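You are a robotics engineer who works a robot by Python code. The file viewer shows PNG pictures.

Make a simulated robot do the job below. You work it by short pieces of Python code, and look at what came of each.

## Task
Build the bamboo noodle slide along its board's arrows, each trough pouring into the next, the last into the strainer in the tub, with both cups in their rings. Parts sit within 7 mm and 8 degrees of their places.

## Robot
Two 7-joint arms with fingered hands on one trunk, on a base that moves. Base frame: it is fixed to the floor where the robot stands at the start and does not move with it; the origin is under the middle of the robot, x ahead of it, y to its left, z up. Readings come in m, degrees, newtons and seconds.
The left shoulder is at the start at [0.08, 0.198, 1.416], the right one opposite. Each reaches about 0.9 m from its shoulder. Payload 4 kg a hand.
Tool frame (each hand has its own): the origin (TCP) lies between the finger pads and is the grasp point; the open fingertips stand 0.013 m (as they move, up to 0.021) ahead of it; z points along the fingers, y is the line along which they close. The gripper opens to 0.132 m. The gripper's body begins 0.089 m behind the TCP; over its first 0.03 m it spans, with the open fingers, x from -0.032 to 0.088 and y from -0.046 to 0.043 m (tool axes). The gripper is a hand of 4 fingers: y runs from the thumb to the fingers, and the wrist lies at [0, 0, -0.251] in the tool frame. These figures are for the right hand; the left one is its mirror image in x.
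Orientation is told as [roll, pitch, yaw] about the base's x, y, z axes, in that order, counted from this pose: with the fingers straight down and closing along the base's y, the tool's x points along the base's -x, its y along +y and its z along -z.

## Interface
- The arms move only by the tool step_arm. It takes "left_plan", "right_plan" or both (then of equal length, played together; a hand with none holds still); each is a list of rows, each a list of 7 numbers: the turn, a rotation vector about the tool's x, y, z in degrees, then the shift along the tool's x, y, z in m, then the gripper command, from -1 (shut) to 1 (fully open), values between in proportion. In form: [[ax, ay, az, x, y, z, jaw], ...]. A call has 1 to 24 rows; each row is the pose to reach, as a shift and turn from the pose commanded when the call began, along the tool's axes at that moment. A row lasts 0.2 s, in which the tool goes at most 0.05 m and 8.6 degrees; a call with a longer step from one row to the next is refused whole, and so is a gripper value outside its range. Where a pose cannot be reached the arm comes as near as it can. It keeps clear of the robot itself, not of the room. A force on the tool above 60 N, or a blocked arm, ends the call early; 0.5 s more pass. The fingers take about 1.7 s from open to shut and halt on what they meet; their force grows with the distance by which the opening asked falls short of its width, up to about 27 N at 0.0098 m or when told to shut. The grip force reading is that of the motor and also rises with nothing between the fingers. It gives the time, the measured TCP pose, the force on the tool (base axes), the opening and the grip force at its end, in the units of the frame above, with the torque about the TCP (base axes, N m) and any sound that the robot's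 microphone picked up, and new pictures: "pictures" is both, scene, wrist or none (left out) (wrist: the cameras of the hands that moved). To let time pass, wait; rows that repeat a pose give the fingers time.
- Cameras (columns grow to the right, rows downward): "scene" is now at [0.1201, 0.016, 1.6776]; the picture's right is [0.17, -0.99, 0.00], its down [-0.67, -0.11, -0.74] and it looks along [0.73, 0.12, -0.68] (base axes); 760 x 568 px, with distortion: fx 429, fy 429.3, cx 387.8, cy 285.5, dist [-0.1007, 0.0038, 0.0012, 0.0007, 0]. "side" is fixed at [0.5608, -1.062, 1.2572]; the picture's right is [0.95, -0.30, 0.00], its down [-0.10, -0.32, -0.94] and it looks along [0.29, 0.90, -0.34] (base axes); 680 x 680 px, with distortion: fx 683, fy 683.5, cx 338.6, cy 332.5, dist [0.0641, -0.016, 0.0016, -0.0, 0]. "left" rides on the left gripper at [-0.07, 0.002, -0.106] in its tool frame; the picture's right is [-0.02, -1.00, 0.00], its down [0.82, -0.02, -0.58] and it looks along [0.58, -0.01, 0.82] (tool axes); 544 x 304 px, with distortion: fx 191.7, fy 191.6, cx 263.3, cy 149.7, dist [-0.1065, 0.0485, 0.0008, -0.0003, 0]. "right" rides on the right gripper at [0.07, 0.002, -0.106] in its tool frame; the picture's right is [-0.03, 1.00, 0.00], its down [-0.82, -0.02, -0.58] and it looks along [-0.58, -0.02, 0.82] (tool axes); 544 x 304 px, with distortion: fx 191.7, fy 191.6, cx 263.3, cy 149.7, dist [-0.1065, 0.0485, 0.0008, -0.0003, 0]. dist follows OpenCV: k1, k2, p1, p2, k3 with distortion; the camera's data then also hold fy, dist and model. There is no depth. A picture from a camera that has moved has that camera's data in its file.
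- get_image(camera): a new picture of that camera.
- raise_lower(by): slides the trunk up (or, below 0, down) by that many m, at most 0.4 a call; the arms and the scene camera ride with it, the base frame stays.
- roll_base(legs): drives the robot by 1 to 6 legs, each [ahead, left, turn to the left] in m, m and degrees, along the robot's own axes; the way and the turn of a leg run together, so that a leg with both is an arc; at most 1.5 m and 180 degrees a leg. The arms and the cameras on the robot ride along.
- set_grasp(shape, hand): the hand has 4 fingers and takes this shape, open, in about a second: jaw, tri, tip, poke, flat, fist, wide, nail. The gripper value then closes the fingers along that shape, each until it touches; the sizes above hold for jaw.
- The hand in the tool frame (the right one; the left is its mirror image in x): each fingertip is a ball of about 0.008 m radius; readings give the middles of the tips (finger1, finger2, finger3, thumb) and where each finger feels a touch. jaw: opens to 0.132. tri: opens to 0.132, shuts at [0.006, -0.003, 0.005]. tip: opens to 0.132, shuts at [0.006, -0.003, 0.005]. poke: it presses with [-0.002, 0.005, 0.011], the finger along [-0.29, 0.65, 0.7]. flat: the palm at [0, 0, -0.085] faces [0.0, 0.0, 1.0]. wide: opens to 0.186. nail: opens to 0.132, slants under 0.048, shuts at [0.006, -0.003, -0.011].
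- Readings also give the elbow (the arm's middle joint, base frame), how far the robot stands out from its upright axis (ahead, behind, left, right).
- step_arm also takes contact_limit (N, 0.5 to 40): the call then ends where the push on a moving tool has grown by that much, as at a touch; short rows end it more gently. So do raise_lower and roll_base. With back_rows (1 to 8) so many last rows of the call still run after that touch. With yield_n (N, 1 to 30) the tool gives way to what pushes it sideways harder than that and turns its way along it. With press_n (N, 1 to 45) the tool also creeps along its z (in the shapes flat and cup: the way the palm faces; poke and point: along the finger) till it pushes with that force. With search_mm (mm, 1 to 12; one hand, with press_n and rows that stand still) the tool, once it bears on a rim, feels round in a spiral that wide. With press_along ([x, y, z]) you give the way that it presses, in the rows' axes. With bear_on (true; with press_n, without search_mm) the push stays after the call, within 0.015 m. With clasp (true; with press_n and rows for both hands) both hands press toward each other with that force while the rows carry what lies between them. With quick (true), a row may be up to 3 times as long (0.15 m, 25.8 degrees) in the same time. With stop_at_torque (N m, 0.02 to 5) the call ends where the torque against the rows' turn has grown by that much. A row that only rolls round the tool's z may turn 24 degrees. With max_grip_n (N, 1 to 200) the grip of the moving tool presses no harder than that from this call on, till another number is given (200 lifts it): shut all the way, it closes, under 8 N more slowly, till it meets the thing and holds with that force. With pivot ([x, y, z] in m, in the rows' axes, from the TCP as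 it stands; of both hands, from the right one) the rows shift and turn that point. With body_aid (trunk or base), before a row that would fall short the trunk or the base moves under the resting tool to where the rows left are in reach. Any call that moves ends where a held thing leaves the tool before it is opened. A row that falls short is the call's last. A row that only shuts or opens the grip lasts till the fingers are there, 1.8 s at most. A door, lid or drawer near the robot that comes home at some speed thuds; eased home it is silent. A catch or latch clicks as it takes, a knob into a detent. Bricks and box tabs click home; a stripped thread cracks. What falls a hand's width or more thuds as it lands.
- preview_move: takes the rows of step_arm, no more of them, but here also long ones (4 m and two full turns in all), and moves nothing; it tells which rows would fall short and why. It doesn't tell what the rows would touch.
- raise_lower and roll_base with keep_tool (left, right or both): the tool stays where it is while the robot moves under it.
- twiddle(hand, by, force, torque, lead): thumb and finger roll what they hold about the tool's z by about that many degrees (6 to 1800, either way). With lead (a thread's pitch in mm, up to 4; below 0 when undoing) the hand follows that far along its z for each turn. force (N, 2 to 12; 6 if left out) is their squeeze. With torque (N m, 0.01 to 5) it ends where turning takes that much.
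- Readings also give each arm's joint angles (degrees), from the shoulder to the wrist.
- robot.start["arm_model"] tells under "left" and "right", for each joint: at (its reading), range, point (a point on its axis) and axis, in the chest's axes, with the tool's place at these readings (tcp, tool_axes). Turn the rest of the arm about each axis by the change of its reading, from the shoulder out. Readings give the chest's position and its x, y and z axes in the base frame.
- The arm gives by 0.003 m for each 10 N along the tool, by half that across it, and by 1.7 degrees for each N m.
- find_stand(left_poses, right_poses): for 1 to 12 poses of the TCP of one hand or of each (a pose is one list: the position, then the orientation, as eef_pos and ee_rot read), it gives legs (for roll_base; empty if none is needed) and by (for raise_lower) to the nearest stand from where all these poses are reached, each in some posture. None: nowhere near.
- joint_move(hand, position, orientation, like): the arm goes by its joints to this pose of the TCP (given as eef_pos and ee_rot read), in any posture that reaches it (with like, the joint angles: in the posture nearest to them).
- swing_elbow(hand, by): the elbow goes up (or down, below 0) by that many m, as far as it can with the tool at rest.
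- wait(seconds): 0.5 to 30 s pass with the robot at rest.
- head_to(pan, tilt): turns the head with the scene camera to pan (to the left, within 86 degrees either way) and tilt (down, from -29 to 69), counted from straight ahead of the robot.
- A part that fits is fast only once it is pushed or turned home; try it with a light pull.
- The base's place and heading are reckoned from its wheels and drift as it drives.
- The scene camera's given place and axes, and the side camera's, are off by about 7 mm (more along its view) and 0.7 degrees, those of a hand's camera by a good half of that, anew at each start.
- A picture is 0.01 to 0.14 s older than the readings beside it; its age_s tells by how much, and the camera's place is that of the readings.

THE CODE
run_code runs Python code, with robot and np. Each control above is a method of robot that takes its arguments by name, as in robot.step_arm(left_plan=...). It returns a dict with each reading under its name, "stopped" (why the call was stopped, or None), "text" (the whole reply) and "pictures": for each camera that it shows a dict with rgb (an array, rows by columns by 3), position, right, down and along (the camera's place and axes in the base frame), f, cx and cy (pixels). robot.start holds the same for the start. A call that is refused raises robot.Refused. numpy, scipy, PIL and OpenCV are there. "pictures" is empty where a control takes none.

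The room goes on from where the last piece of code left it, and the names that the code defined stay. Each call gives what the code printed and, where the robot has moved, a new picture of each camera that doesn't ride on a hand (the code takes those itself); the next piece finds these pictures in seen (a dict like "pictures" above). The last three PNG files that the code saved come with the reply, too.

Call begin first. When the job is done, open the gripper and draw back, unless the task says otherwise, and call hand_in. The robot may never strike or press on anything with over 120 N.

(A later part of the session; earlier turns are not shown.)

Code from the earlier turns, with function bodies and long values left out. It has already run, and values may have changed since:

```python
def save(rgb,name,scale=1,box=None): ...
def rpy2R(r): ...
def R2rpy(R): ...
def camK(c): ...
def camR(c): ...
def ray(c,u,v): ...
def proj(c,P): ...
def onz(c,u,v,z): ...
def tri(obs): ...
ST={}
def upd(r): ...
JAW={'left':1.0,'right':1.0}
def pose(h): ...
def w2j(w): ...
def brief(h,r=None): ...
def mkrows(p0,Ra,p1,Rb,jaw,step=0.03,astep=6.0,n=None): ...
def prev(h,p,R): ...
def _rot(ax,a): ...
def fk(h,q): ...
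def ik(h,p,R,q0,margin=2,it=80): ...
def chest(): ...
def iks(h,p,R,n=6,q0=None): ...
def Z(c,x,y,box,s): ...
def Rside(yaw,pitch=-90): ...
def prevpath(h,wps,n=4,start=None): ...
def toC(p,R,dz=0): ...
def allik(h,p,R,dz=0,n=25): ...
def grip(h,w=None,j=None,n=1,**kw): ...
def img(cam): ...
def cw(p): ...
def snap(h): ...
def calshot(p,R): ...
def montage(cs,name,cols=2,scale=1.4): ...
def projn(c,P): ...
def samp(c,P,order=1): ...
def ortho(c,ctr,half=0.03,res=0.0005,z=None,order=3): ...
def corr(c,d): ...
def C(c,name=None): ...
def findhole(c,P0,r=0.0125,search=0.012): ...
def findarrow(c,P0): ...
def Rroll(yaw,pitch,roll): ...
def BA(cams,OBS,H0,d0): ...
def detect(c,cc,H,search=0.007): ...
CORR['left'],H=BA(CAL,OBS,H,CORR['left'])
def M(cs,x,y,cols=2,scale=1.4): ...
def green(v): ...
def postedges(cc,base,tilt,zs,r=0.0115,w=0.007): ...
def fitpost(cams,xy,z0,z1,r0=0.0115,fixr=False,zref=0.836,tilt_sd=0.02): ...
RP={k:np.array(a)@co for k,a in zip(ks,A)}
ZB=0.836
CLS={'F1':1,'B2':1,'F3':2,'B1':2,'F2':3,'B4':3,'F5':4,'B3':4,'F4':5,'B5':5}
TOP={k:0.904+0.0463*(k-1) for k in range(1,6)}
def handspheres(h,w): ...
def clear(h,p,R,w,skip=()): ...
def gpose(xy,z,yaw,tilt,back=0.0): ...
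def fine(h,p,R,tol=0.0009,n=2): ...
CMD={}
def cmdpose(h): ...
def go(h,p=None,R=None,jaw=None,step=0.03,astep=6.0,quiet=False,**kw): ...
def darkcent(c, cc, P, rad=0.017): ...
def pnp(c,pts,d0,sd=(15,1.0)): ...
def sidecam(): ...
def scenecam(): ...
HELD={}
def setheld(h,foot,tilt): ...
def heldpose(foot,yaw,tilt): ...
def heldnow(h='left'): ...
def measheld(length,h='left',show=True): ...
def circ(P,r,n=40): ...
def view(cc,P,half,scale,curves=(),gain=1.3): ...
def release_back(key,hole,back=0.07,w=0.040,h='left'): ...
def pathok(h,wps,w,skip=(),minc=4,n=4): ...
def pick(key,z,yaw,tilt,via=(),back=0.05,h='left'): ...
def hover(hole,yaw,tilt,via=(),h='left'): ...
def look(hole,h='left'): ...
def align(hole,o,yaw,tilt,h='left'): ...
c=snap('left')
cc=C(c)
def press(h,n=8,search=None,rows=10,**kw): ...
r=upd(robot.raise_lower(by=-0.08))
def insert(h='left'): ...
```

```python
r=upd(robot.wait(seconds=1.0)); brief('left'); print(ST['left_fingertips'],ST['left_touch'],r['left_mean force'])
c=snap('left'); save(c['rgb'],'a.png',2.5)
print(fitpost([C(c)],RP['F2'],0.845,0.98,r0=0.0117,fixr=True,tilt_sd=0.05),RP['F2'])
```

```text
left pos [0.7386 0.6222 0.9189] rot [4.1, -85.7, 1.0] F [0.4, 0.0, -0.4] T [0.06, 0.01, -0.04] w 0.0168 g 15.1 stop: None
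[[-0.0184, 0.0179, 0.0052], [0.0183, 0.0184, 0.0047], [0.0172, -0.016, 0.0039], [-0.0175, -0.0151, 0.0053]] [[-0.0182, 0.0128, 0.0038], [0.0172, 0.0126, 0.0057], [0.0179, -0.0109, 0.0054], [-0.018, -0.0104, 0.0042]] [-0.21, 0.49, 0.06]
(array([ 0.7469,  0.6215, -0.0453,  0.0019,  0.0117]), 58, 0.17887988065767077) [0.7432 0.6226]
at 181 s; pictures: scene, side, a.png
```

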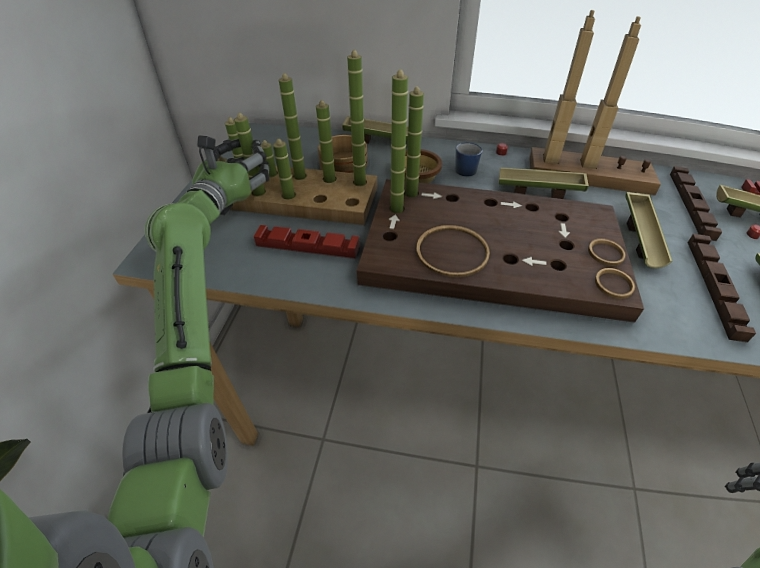

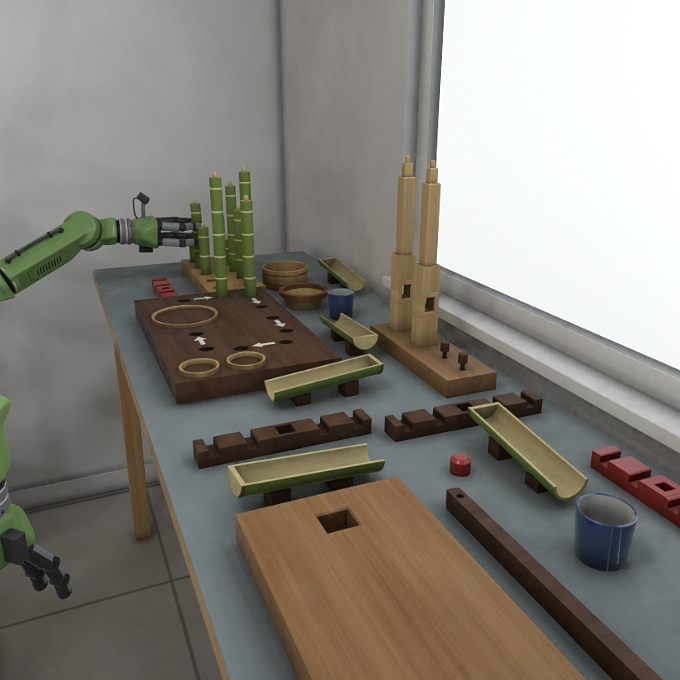

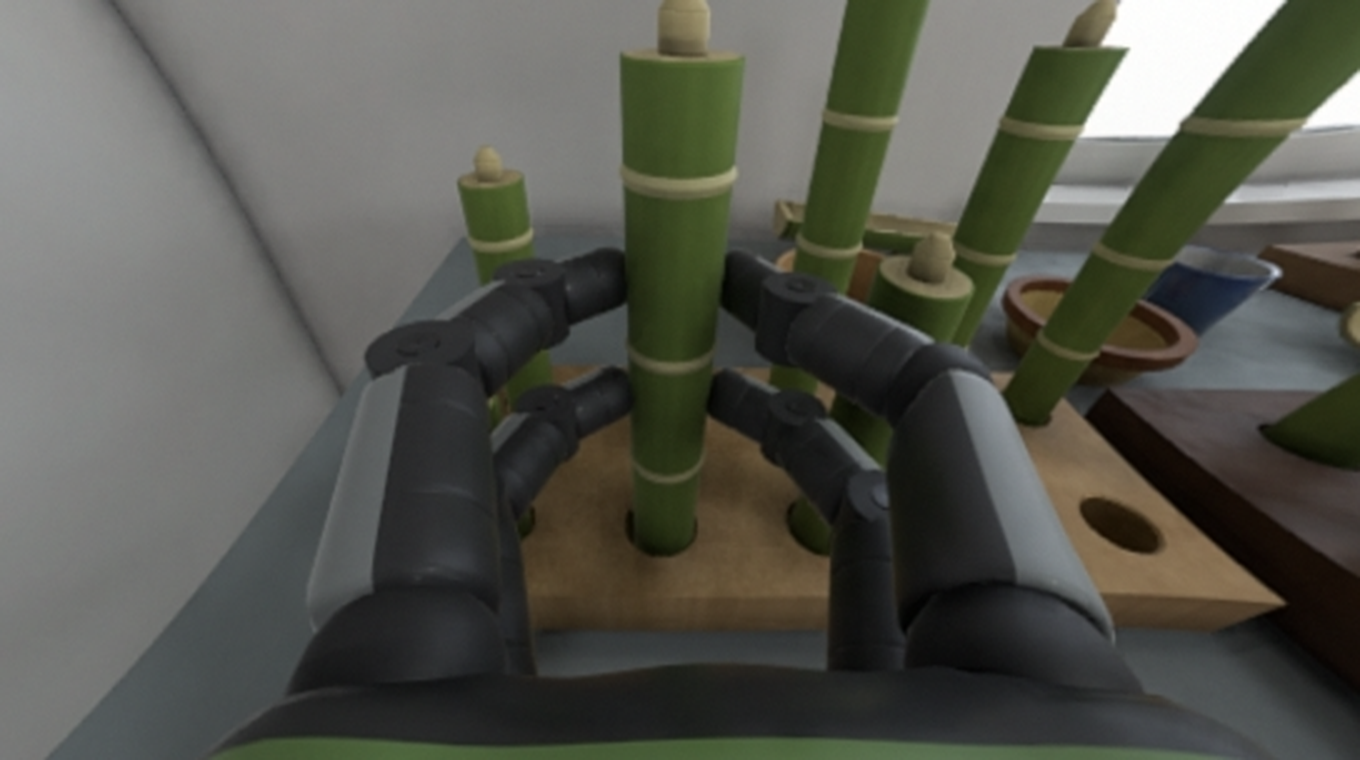

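```python
def liftout(key,h='left'):
    pg,Rg=pose(h); setheld(h,np.r_[RP[key],0.809],[0,0]); HELD['zg']=pg[2]; HELD['key']=key
    p,R=cmdpose(h); r=go(h,p+[0,0,0.052],R,step=0.005,contact_limit=6,quiet=True); assert not r['stopped']
def pick(key,z,yaw,tilt,via=(),back=0.05,h='left',force=15,lift=True,fwd=0.0005):
    p,R=gpose(RP[key],z,yaw,tilt,-fwd); pb,_=gpose(RP[key],z,yaw,tilt,back)
    assert pathok(h,list(via)+[(pb,R),(p,R)],0.040), 'path'
    for a,b in via: go(h,a,b,quiet=True)
    go(h,pb,R,quiet=True); c=snap(h)
    f=fitpost([C(c)],RP[key],0.845,TOP[CLS[key]]-0.018,r0=0.0117,fixr=True,tilt_sd=0.003)
    d=np.array([np.cos(np.radians(yaw)),np.sin(np.radians(yaw))]); n=np.array([-d[1],d[0]])
    if f:
        e=f[0][:2]+f[0][2:4]*(z-ZB)-RP[key]; print('  seen offset along/lateral mm',round(e@d*1000,1),round(e@n*1000,1))
        assert abs(e@n)<0.003
        p[:2]+=0.5*(e@n)*n
    r=go(h,p,R,step=0.01,contact_limit=4,quiet=True); assert not r['stopped']
    grip(h,j=-1,max_grip_n=force); grip(h,j=-1,n=2); brief(h); print('  touch',ST.get(h+'_touch'))
    assert 0.014<ST[h+'_width']<0.026
    if lift: liftout(key,h)
liftout('F2')
o=hover(5,-15,4,via=[(0.68,0.615,5),(0.68,0.36,0),(0.68,0.15,-15)])
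```

```text
path: min clearance ('F3', 24) | every row is in reach
  clearance when opened [('board', 37), ('F5', 149), ('F4', 161)]
  q [-26.4, 35.0, 34.0, 37.6, -11.4, -25.0, 113.0]
   wrist foot d mm [11.3 -4.9] tilt deg [-9.18  3.56] n 64 res 0.49
   side foot d mm [ -0.5 -20. ] tilt deg [-2.91  0.18] n 56 res 0.34
   all foot d mm [ 3.4 -2.5] tilt deg [-2.68  1.41] n 124 res 0.54
  foot-hole mm [-0.2  0.4  7.6]
at 195 s; pictures: scene, side, a.png
```

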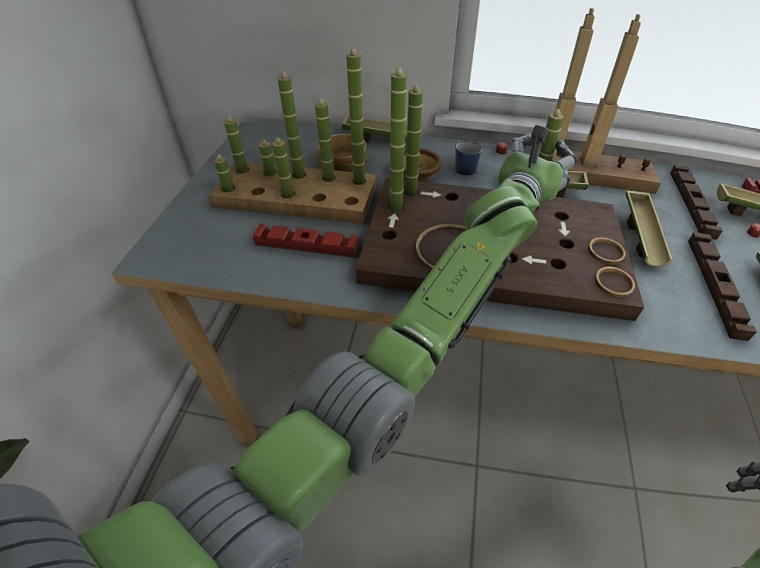

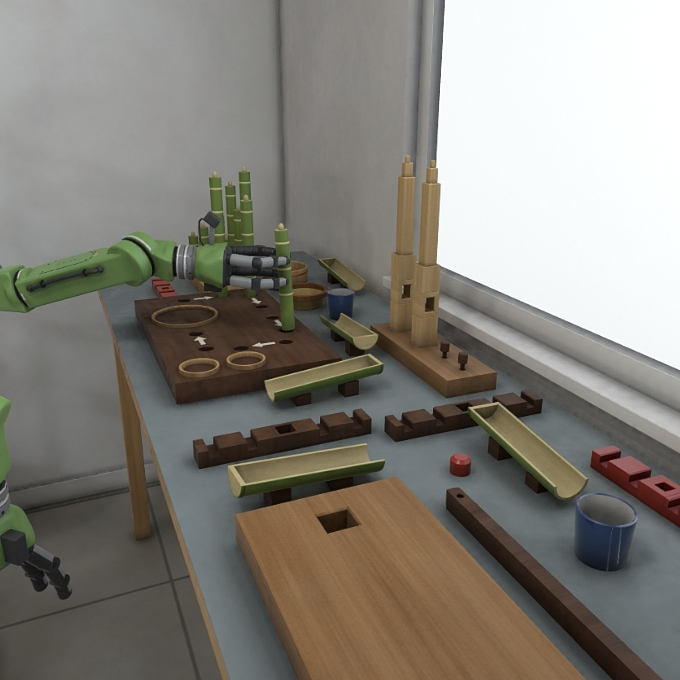

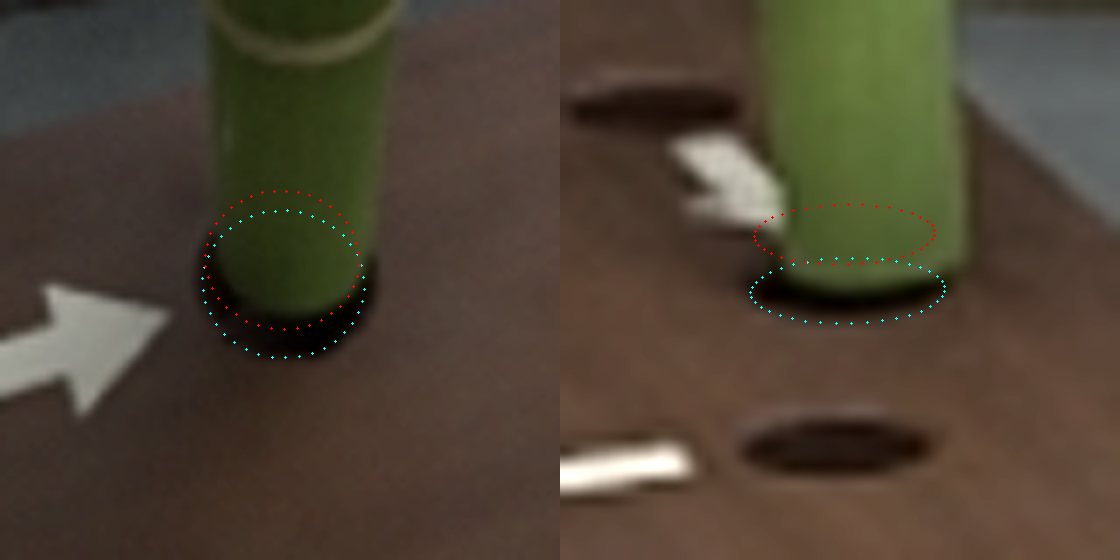

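```python
align(5,o,-15,4); o=look(5)
def err(o,hole): 
    f=o['all'][0]; return np.linalg.norm(f[:2]-H[hole][:2]),np.degrees(np.linalg.norm(f[2:4]))
print(err(o,5),ST['left_touch'])
if err(o,5)[0]>0.0008 or err(o,5)[1]>0.8:
    align(5,o,-15,4); o=look(5); print(err(o,5))
```

```text
wrist foot d mm [ 6.8 -1.2] tilt deg [-5.25  1.3 ] n 69 res 0.25
   side foot d mm [ -6.7 -22.3] tilt deg [ 0.28 -0.18] n 58 res 0.31
   all foot d mm [-1.   1.2] tilt deg [ 0.04 -0.33] n 121 res 0.45
  foot-hole mm [0.5 0.6 6. ]
(np.float64(0.0018531708272361055), np.float64(0.3344529866201782)) [[-0.0184, 0.0125, 0.0044], [0.0184, 0.0125, 0.0064], [0.0186, -0.0112, 0.0055], [-0.0182, -0.0101, 0.0035]]
   wrist foot d mm [ 7.8 -2.6] tilt deg [-5.25  1.73] n 69 res 0.27
   side foot d mm [ -7.  -31.2] tilt deg [ 0.08 -0.25] n 50 res 0.26
   all foot d mm [ 0.3 -0.7] tilt deg [0.16 0.32] n 121 res 0.46
  foot-hole mm [0.1 1.3 5.9]
(np.float64(0.000745239794047108), np.float64(0.3524486825256244))
at 197 s; pictures: scene, side, a.png
```

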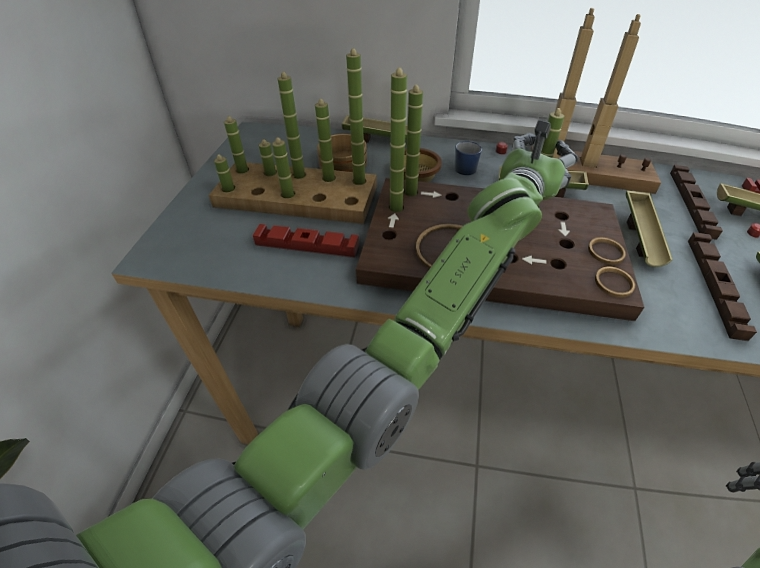

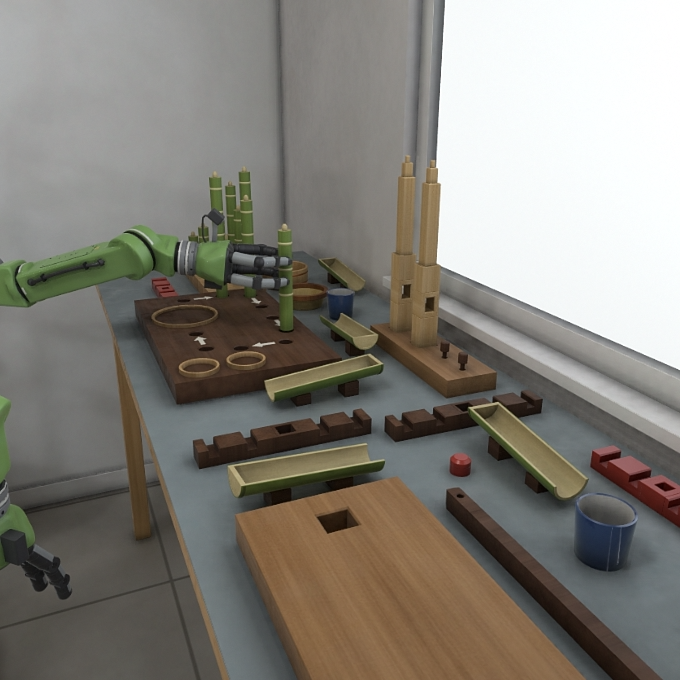

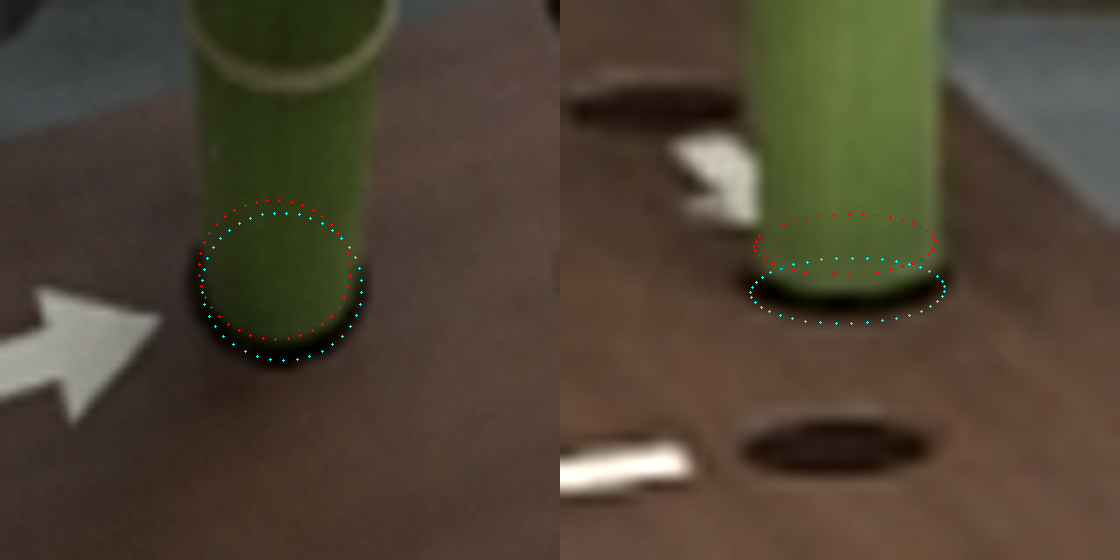

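```python
assert insert()
release_back('F2',5,back=0.12)
def P_(x,y,z,yaw,tilt=5): return (np.array([x,y,z]),Rside(yaw,-90+tilt))
pick('F3',0.906,5,3,via=[P_(0.67,0.20,0.95,-10),P_(0.67,0.40,0.95,0),P_(0.67,0.54,0.93,5)],force=12)
o=hover(6,0,3,via=[(0.68,0.55,5),(0.68,0.30,0),(0.70,0.04,-5)])
```

```text
left pos [0.8301 0.0875 0.9238] rot [6.4, -83.1, -20.9] F [-0.3, 0.2, 1.4] T [0.08, 0.03, -0.01] w 0.0171 g 14.6 stop: stopped in row 14 (left hand): the force on the tool changed by as much as was asked; the commanded pose now lies on the row's line, as far along as the tool got
   err mm [ 0.2 -1.3 11.5] deg 0.5
  seated at rack height + 4.9 mm
left pos [0.8297 0.0874 0.9234] rot [6.3, -83.6, -20.9] F [-0.8, 1.5, 7.7] T [0.08, 0.04, -0.01] w 0.0171 g 14.9 stop: None
  moved mm [-0.4 -0.1 -0.4]
   ["left joints allow a turn about the tool's z of: [310.0, -60.0]"]
  after press + 4.5 mm
left pos [0.714  0.1179 0.9229] rot [4.4, -82.8, -19.0] F [-0.6, -0.3, 0.3] T [0.01, -0.01, -0.02] w 0.0404 g 0.0 stop: None
   err mm [-0.3  0.7 -4.7] deg 0.75
  path: min clearance ('F3', 8) | every row is in reach
  seen offset along/lateral mm 2.0 -0.4
left pos [0.7454 0.5573 0.9061] rot [4.4, -87.2, 0.4] F [0.3, 0.7, 0.1] T [-0.01, 0.01, 0.03] w 0.0204 g 11.6 stop: None
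  touch [[-0.0185, 0.0109, 0.0039], [0.0182, 0.0114, 0.0042], [0.0182, -0.0122, 0.005], [-0.0176, -0.0133, 0.0043]]
  path: min clearance ('board', 16) | left hand would fall short: row 20 (row 20: joint 7 at its end (1 is at the shoulder); short by 0.008 m and 0.0 degrees; another posture of the arm reaches the last pose; with body_aid the robot looks for a place from which the rows are in reach)
Traceback (most recent call last):
  File "code36", line 6, in <module>
    o=hover(6,0,3,via=[(0.68,0.55,5),(0.68,0.30,0),(0.70,0.04,-5)])
  File "code28", line 34, in hover
    assert pathok(h,wps+[(p3-[0,0,0.034],R3)],0.024,[key]), 'path'
           ~~~~~~^^^^^^^^^^^^^^^^^^^^^^^^^^^^^^^^^^^^^^^^^
AssertionError: path
at 226 s; pictures: scene, side
```

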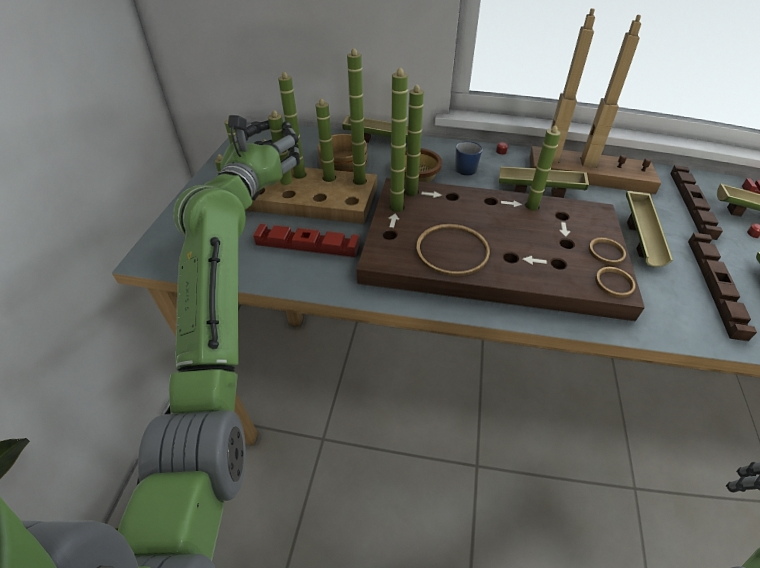

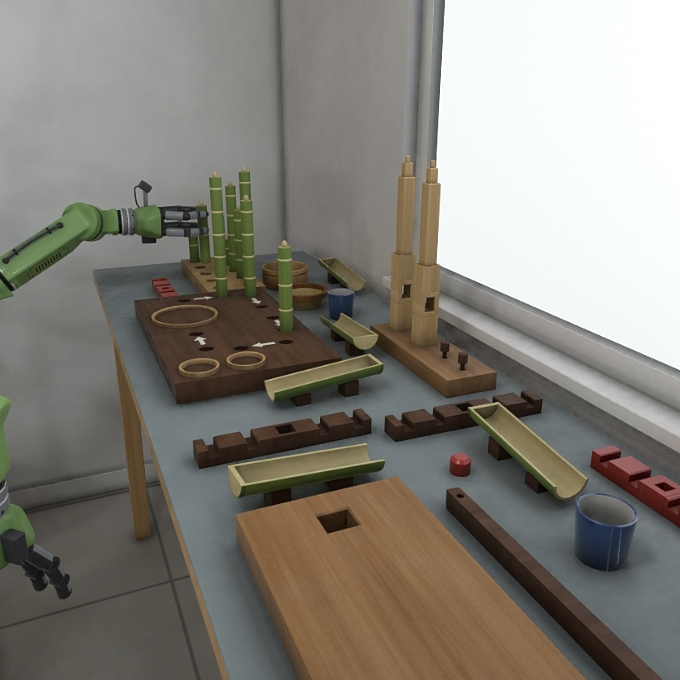

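```python
for yaw in (-4,-7,-10,-14):
    wps=[heldpose(np.r_[v[:2],0.872],v[2],3) for v in [(0.68,0.55,5),(0.68,0.30,0),(0.70,0.05,yaw)]]+[heldpose(np.r_[H[6][:2],0.862],yaw,3),heldpose(np.r_[H[6][:2],0.806],yaw,3)]
    print(yaw); pathok('left',wps,0.024,['F3']); print([clear('left',*wps[-1],w,['F3']) for w in (0.032,0.036,0.04)])
```

```text
-4
  path: min clearance ('board', 14) | every row is in reach
[[('board', 14), ('F2', 14), ('F5', 219)], [('F2', 13), ('board', 14), ('F5', 218)], [('F2', 11), ('board', 14), ('F5', 217)]]
-7
  path: min clearance ('board', 14) | every row is in reach
[[('F2', 14), ('board', 14), ('F5', 217)], [('F2', 12), ('board', 14), ('F5', 215)], [('F2', 10), ('board', 14), ('F5', 214)]]
-10
  path: min clearance ('board', 14) | every row is in reach
[[('F2', 13), ('board', 14), ('F5', 214)], [('F2', 11), ('board', 14), ('F5', 213)], [('F2', 9), ('board', 14), ('F5', 212)]]
-14
  path: min clearance ('board', 14) | every row is in reach
[[('F2', 11), ('board', 14), ('F5', 211)], [('F2', 9), ('board', 14), ('F5', 210)], [('F2', 7), ('board', 14), ('F5', 209)]]
at 226 s; pictures: scene, side
```

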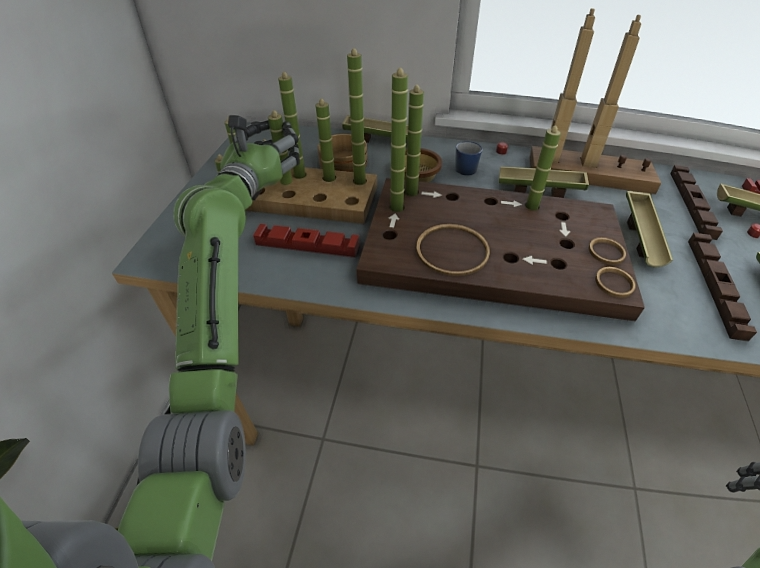

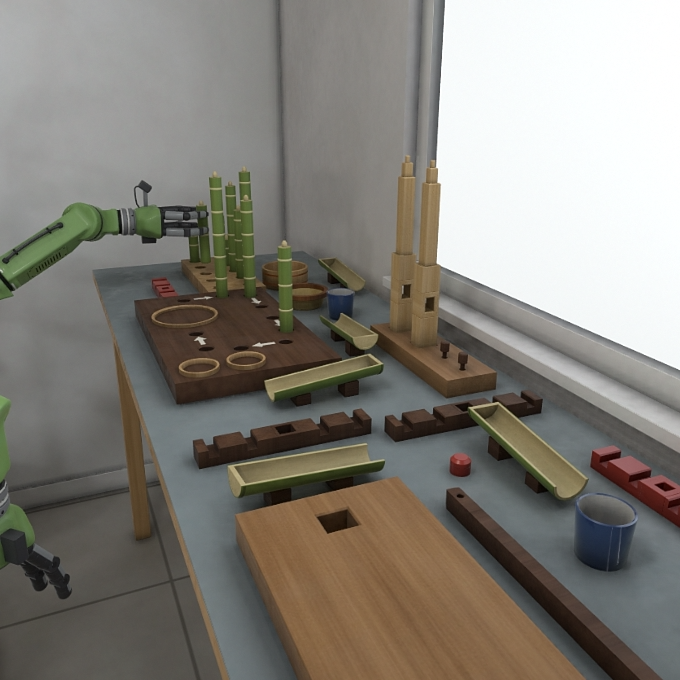

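```python
o=hover(6,-10,3,via=[(0.68,0.55,5),(0.68,0.30,0),(0.70,0.05,-10)]); print(err(o,6))
for it in range(2):
    if err(o,6)[0]>0.0009 or err(o,6)[1]>0.8:
        align(6,o,-10,3); o=look(6); print(err(o,6))
```

```text
path: min clearance ('F2', 16) | every row is in reach
  clearance when opened [('F2', 9), ('board', 17), ('F5', 212)]
  q [-34.3, 42.3, 22.5, 37.8, -45.6, -28.7, 148.3]
   wrist foot d mm [ 8.  -2.1] tilt deg [-6.3  -0.11] n 52 res 0.18
   side foot d mm [ -7.1 -69.4] tilt deg [-5.56  0.1 ] n 30 res 0.6
   all foot d mm [ 7.6 -2. ] tilt deg [-6.05 -0.17] n 79 res 0.23
  foot-hole mm [ 0.1 -0.1  7.2]
(np.float64(0.008022897689753396), np.float64(6.055007450001628))
   wrist foot d mm [ 2.3 -2.1] tilt deg [-2.89  1.25] n 51 res 0.18
   side foot d mm [-12.1 -56.1] tilt deg [-0.4  -0.29] n 40 res 0.28
   all foot d mm [ 0.7 -1.7] tilt deg [-0.84  0.64] n 89 res 0.31
  foot-hole mm [0.  2.3 5.4]
(np.float64(0.0009978593995441795), np.float64(1.0522040834969486))
   wrist foot d mm [-0.1  2.9] tilt deg [-0.58 -0.29] n 50 res 0.13
   side foot d mm [ -9.  -32.3] tilt deg [ 0.28 -0.32] n 37 res 0.24
   all foot d mm [-0.5  3. ] tilt deg [ 0.03 -0.45] n 86 res 0.27
  foot-hole mm [ 1.4 -0.7  8.2]
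(np.float64(0.0025254116031746886), np.float64(0.4557893668193298))
at 240 s; pictures: scene, side, a.png
```

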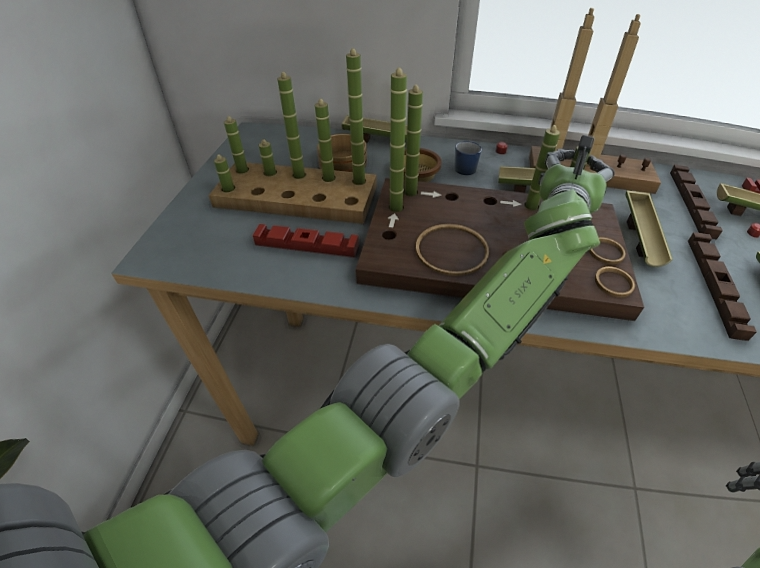

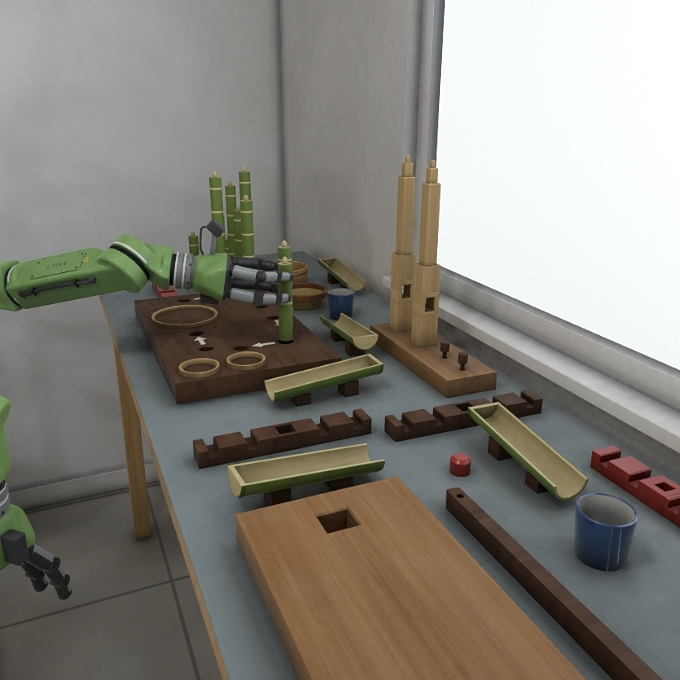

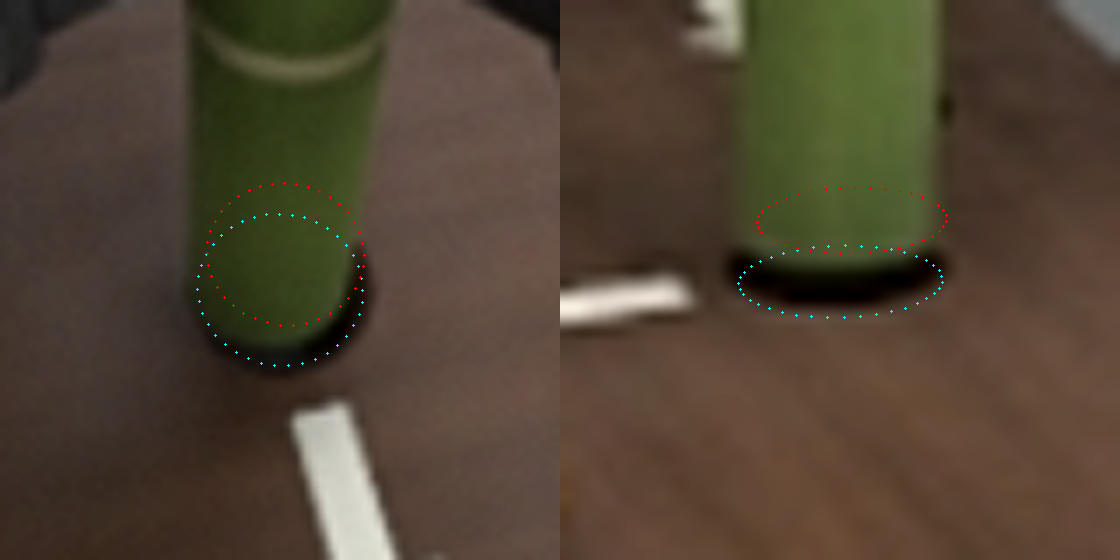

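```python
def shift(hole,o,h='left',gain=0.9):
    f=o['all'][0]; foot,_=heldnow(); setheld(h,np.r_[f[:2],foot[2]],f[2:4]); p,R=cmdpose(h)
    go(h,p+np.r_[(H[hole][:2]-f[:2])*gain,0],R,step=0.004,quiet=True)
print(ST['left_fingertips'],ST['left_touch'])
shift(6,o); o=look(6); print(err(o,6)); print(ST['left_fingertips'],ST['left_touch'])
if err(o,6)[0]<0.0013:
    ok=insert(); print(ok)
```

```text
[[-0.0185, 0.016, 0.0051], [0.0184, 0.0164, 0.0039], [0.0182, -0.0169, 0.005], [-0.0186, -0.0159, 0.0042]] [[-0.0175, 0.0105, 0.0044], [0.0177, 0.0125, 0.0048], [0.0179, -0.0119, 0.0041], [-0.0169, -0.012, 0.0027]]
   wrist foot d mm [ 0.9 -0.3] tilt deg [-1.35  0.1 ] n 53 res 0.16
   side foot d mm [-14.2 -59. ] tilt deg [ 0.63 -0.21] n 40 res 0.39
   all foot d mm [-0.4  0.2] tilt deg [ 0.54 -0.61] n 86 res 0.32
  foot-hole mm [-0.2  0.6  6. ]
(np.float64(0.0009850776707331383), np.float64(0.8113570616762468))
[[-0.0185, 0.016, 0.0051], [0.0184, 0.0164, 0.0039], [0.0182, -0.0169, 0.005], [-0.0186, -0.0159, 0.0042]] [[-0.0182, 0.0104, 0.0045], [0.0178, 0.0122, 0.0049], [0.0179, -0.0123, 0.0044], [-0.0171, -0.0118, 0.0034]]
left pos [0.8163 0.0331 0.9103] rot [-3.5, -80.5, -6.4] F [0.9, 0.1, 1.5] T [-0.03, -0.03, -0.01] w 0.0207 g 12.0 stop: stopped in row 14 (left hand): the force on the tool changed by as much as was asked; the commanded pose now lies on the row's line, as far along as the tool got
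   err mm [-0.4  0.9 10. ] deg 0.08
  seated at rack height + 4.2 mm
True
at 244 s; pictures: scene, side, a.png
```

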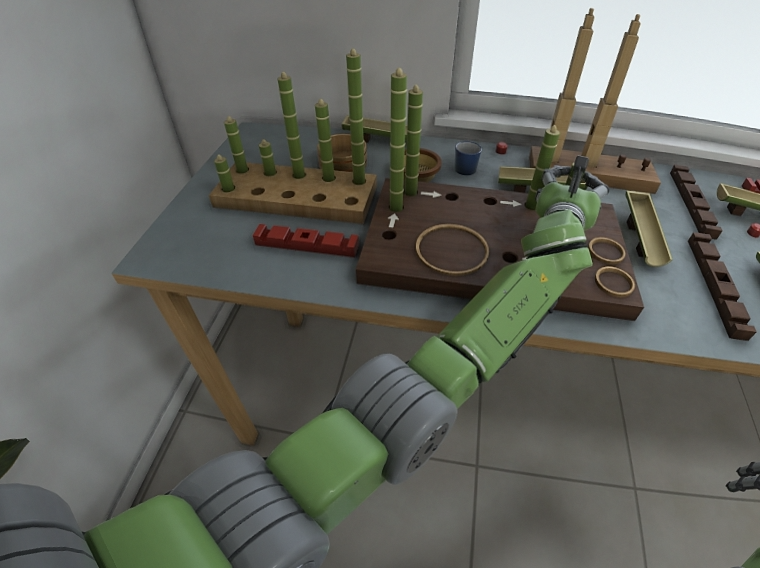

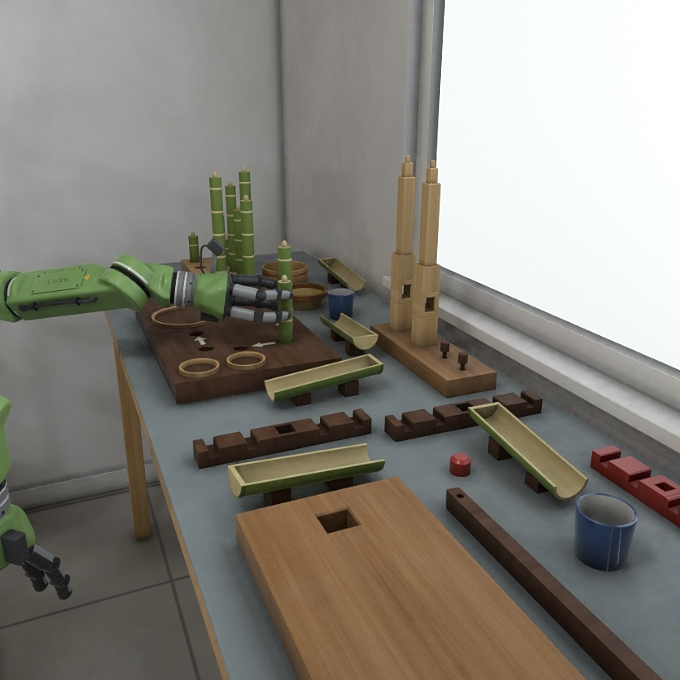

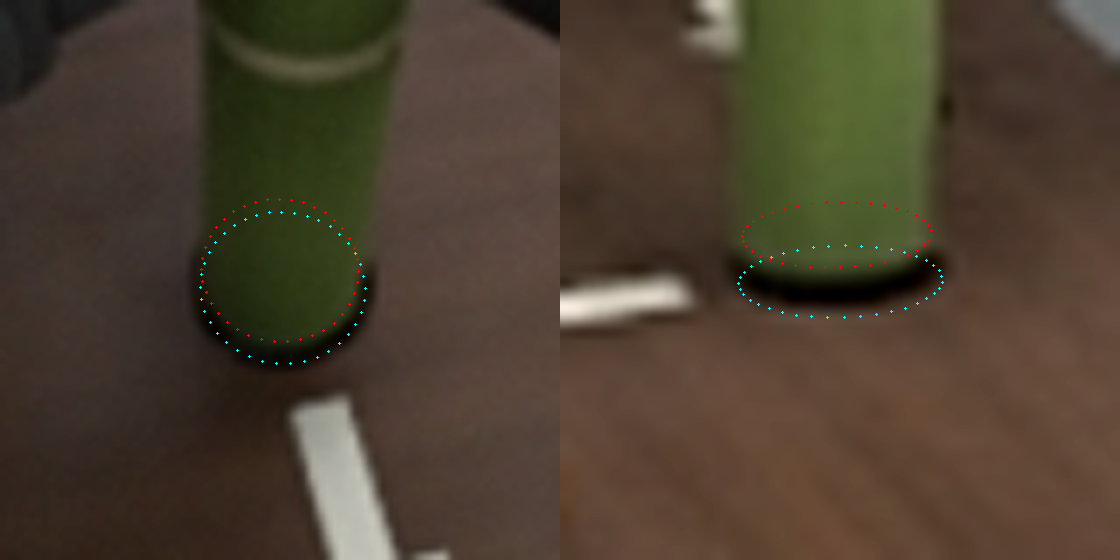

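```python
release_back('F3',6,back=0.11,w=0.038)
pick('B4',0.925,5,1,via=[P_(0.67,0.15,0.96,-10),P_(0.67,0.40,0.96,0),P_(0.69,0.49,0.94,5,2)],force=10,fwd=0)
c,sd,o=measheld(0.185)
def settle(hole,o,yaw,tilt):
    print('  err',err(o,hole))
    if err(o,hole)[1]>1.0:
        align(hole,o,yaw,tilt); o=look(hole); print('  err',err(o,hole))
    for it in range(2):
        if err(o,hole)[0]>0.001:
            shift(hole,o); o=look(hole); print('  err',err(o,hole))
    return o
o=hover(4,-10,1,via=[(0.69,0.49,5),(0.68,0.34,0),(0.69,0.20,-10)])
o=settle(4,o,-10,1)
```

```text
path: min clearance ('B4', 8) | every row is in reach
  seen offset along/lateral mm -0.7 0.0
left pos [0.8211 0.4995 0.9253] rot [-5.5, -88.9, 10.7] F [0.8, -0.3, 0.2] T [0.0, -0.01, -0.02] w 0.0216 g 10.0 stop: None
  touch [[-0.018, 0.0109, 0.0034], [0.0179, 0.0127, 0.0046], [0.0174, -0.0123, 0.0056], [-0.0193, -0.0131, 0.0037]]
   wrist foot d mm [-0.9 -0.7] tilt deg [-0.   -0.74] n 69 res 0.42
   all foot d mm [ 0.4 -0.7] tilt deg [-0.09 -0.72] n 71 res 0.43
  path: min clearance ('B5', 19) | every row is in reach
  clearance when opened [('board', 29), ('F2', 32), ('F5', 76)]
  q [-21.4, 25.0, 41.6, 42.5, -12.5, -24.4, 114.0]
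   wrist foot d mm [ 5.6 -1.6] tilt deg [-3.8   0.06] n 62 res 0.21
   side foot d mm [ 0.4 -3.2] tilt deg [-0.39 -0.06] n 31 res 0.24
   all foot d mm [ 1.1 -0.6] tilt deg [-0.57 -0.63] n 97 res 0.27
  foot-hole mm [-0.7 -1.   5.4]
  err (np.float64(0.0015924036954165699), np.float64(0.848163752988326))
   wrist foot d mm [ 3.6 -1.5] tilt deg [-4.53  0.15] n 69 res 0.2
   side foot d mm [-2.5 -5.4] tilt deg [-0.44 -0.11] n 31 res 0.4
   all foot d mm [-1.4 -0.5] tilt deg [-0.65 -0.6 ] n 97 res 0.35
  foot-hole mm [1.7 0.4 5.7]
  err (np.float64(0.00031735966764138485), np.float64(0.8788149939748435))
at 274 s; pictures: scene, side, a.png
```

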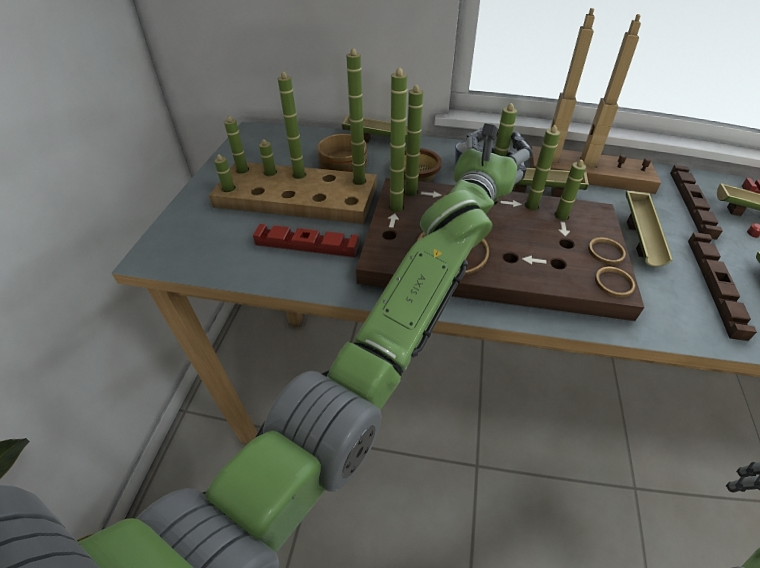

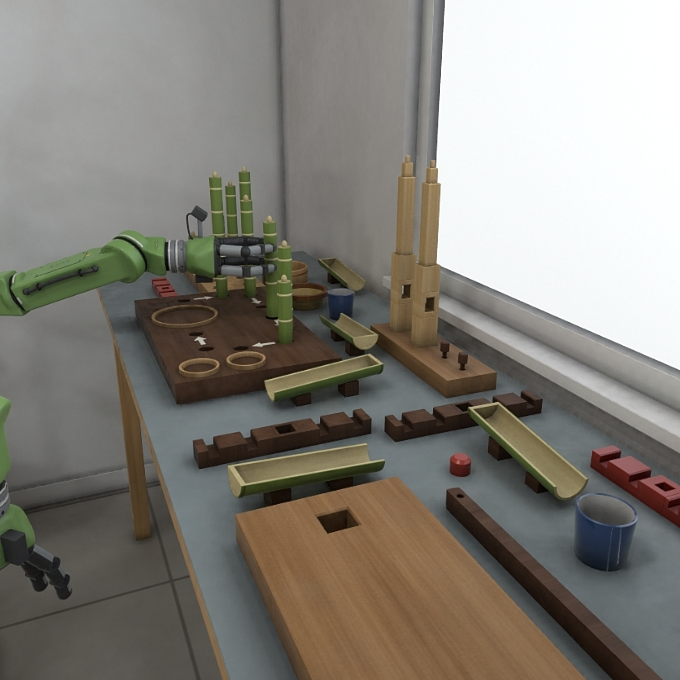

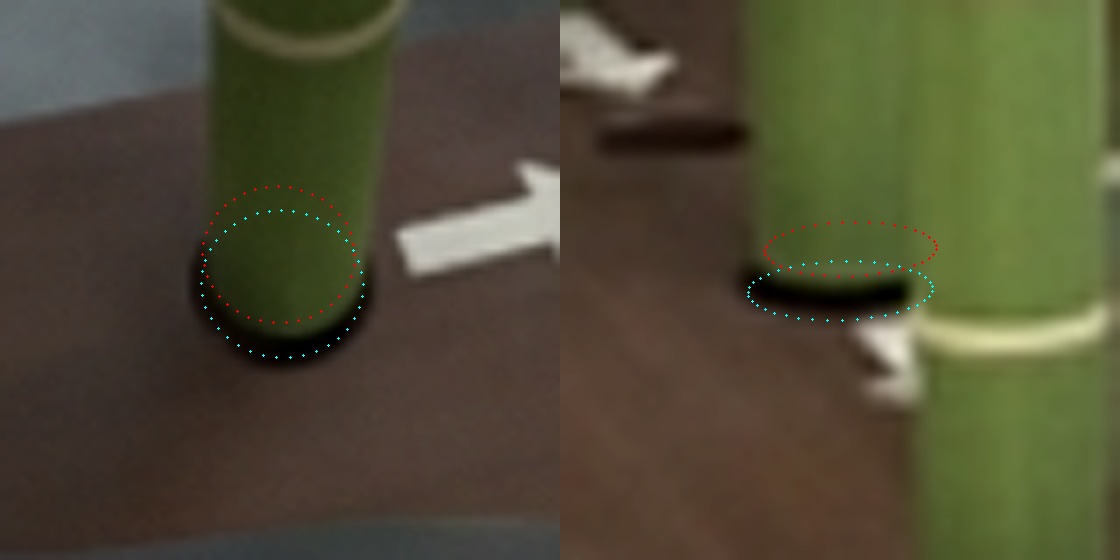

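```python
def insert(h='left'):
    p,R=cmdpose(h); dz=heldnow()[0][2]-0.802
    r=go(h,p-[0,0,dz],R,step=0.003,contact_limit=5,quiet=True); d=pose(h)[0][2]-HELD['zg']; print('  seated at rack height +',round(d*1000,1),'mm')
    if 0.005<d<0.029:
        press(h,7,None,rows=20); d=pose(h)[0][2]-HELD['zg']; print('  after press +',round(d*1000,1),'mm')
    return d<0.0055
assert insert()
release_back('B4',4,back=0.13)
pick('B3',0.925,5,1,via=[P_(0.67,0.25,0.96,-10),P_(0.67,0.40,0.96,0),P_(0.68,0.552,0.94,5,2)],force=10,fwd=0)
o=hover(3,5,1,via=[(0.68,0.552,5),(0.68,0.34,5),(0.68,0.23,5)])
o=settle(3,o,5,1)
```

```text
left pos [0.8217 0.1685 0.9268] rot [-9.8, -88.9, -0.2] F [-0.6, -0.5, 0.6] T [-0.01, 0.05, -0.02] w 0.0212 g 10.3 stop: stopped in row 14 (left hand): the force on the tool changed by as much as was asked; the commanded pose now lies on the row's line, as far along as the tool got
   err mm [ 0.3 -0.   8.4] deg 0.12
  seated at rack height + 1.5 mm
  path: min clearance ('B3', 8) | every row is in reach
  seen offset along/lateral mm -0.2 -0.2
left pos [0.8153 0.5642 0.925 ] rot [-11.5, -89.3, 16.8] F [-0.4, -0.1, 0.2] T [0.01, -0.05, 0.0] w 0.0215 g 10.0 stop: None
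  touch [[-0.0182, 0.0111, 0.0032], [0.0182, 0.0116, 0.0041], [0.0182, -0.0125, 0.0038], [-0.0189, -0.0122, 0.0032]]
  path: min clearance ('board', 26) | every row is in reach
  clearance when opened [('B4', 22), ('F5', 26), ('board', 27)]
  q [-20.8, 21.8, 41.8, 47.3, -37.5, -34.6, 141.6]
   wrist foot d mm [4.3 1. ] tilt deg [-3.42 -0.78] n 82 res 0.25
   side foot d mm [-3.3 -4.1] tilt deg [-0.5  -0.16] n 23 res 0.3
   all foot d mm [-2.   0.9] tilt deg [-0.74 -0.74] n 107 res 0.27
  foot-hole mm [-0.7 -1.   5.4]
  err (np.float64(0.002706764709818333), np.float64(1.043303379093047))
   wrist foot d mm [ 5.4 -0.8] tilt deg [-2.8   0.39] n 84 res 0.2
   side foot d mm [ -1.7 -12.6] tilt deg [-0.58 -0.22] n 22 res 0.36
   all foot d mm [ 0.6 -0.7] tilt deg [-0.5   0.38] n 106 res 0.27
  foot-hole mm [ 0.1 -1.   7. ]
  err (np.float64(0.0018784287334297105), np.float64(0.6237684396397725))
   wrist foot d mm [6.2 0.3] tilt deg [-3.22  0.53] n 84 res 0.22
   side foot d mm [ -1.8 -14.6] tilt deg [-0.61 -0.24] n 22 res 0.35
   all foot d mm [1.1 0.3] tilt deg [-0.45  0.52] n 102 res 0.42
  foot-hole mm [-0.1 -0.3  5.4]
  err (np.float64(0.0010097936759942885), np.float64(0.6855409008585395))
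   wrist foot d mm [ 5.7 -3.5] tilt deg [-3.09  0.51] n 86 res 0.25
   side foot d mm [-0.4 -2.8] tilt deg [-0.31 -0.11] n 22 res 0.25
   all foot d mm [-0.4 -3.6] tilt deg [-0.26  0.56] n 107 res 0.27
  foot-hole mm [-0.7  1.5  6.5]
  err (np.float64(0.0023385853279346814), np.float64(0.6191989930097063))
at 308 s; pictures: scene, side, a.png
```

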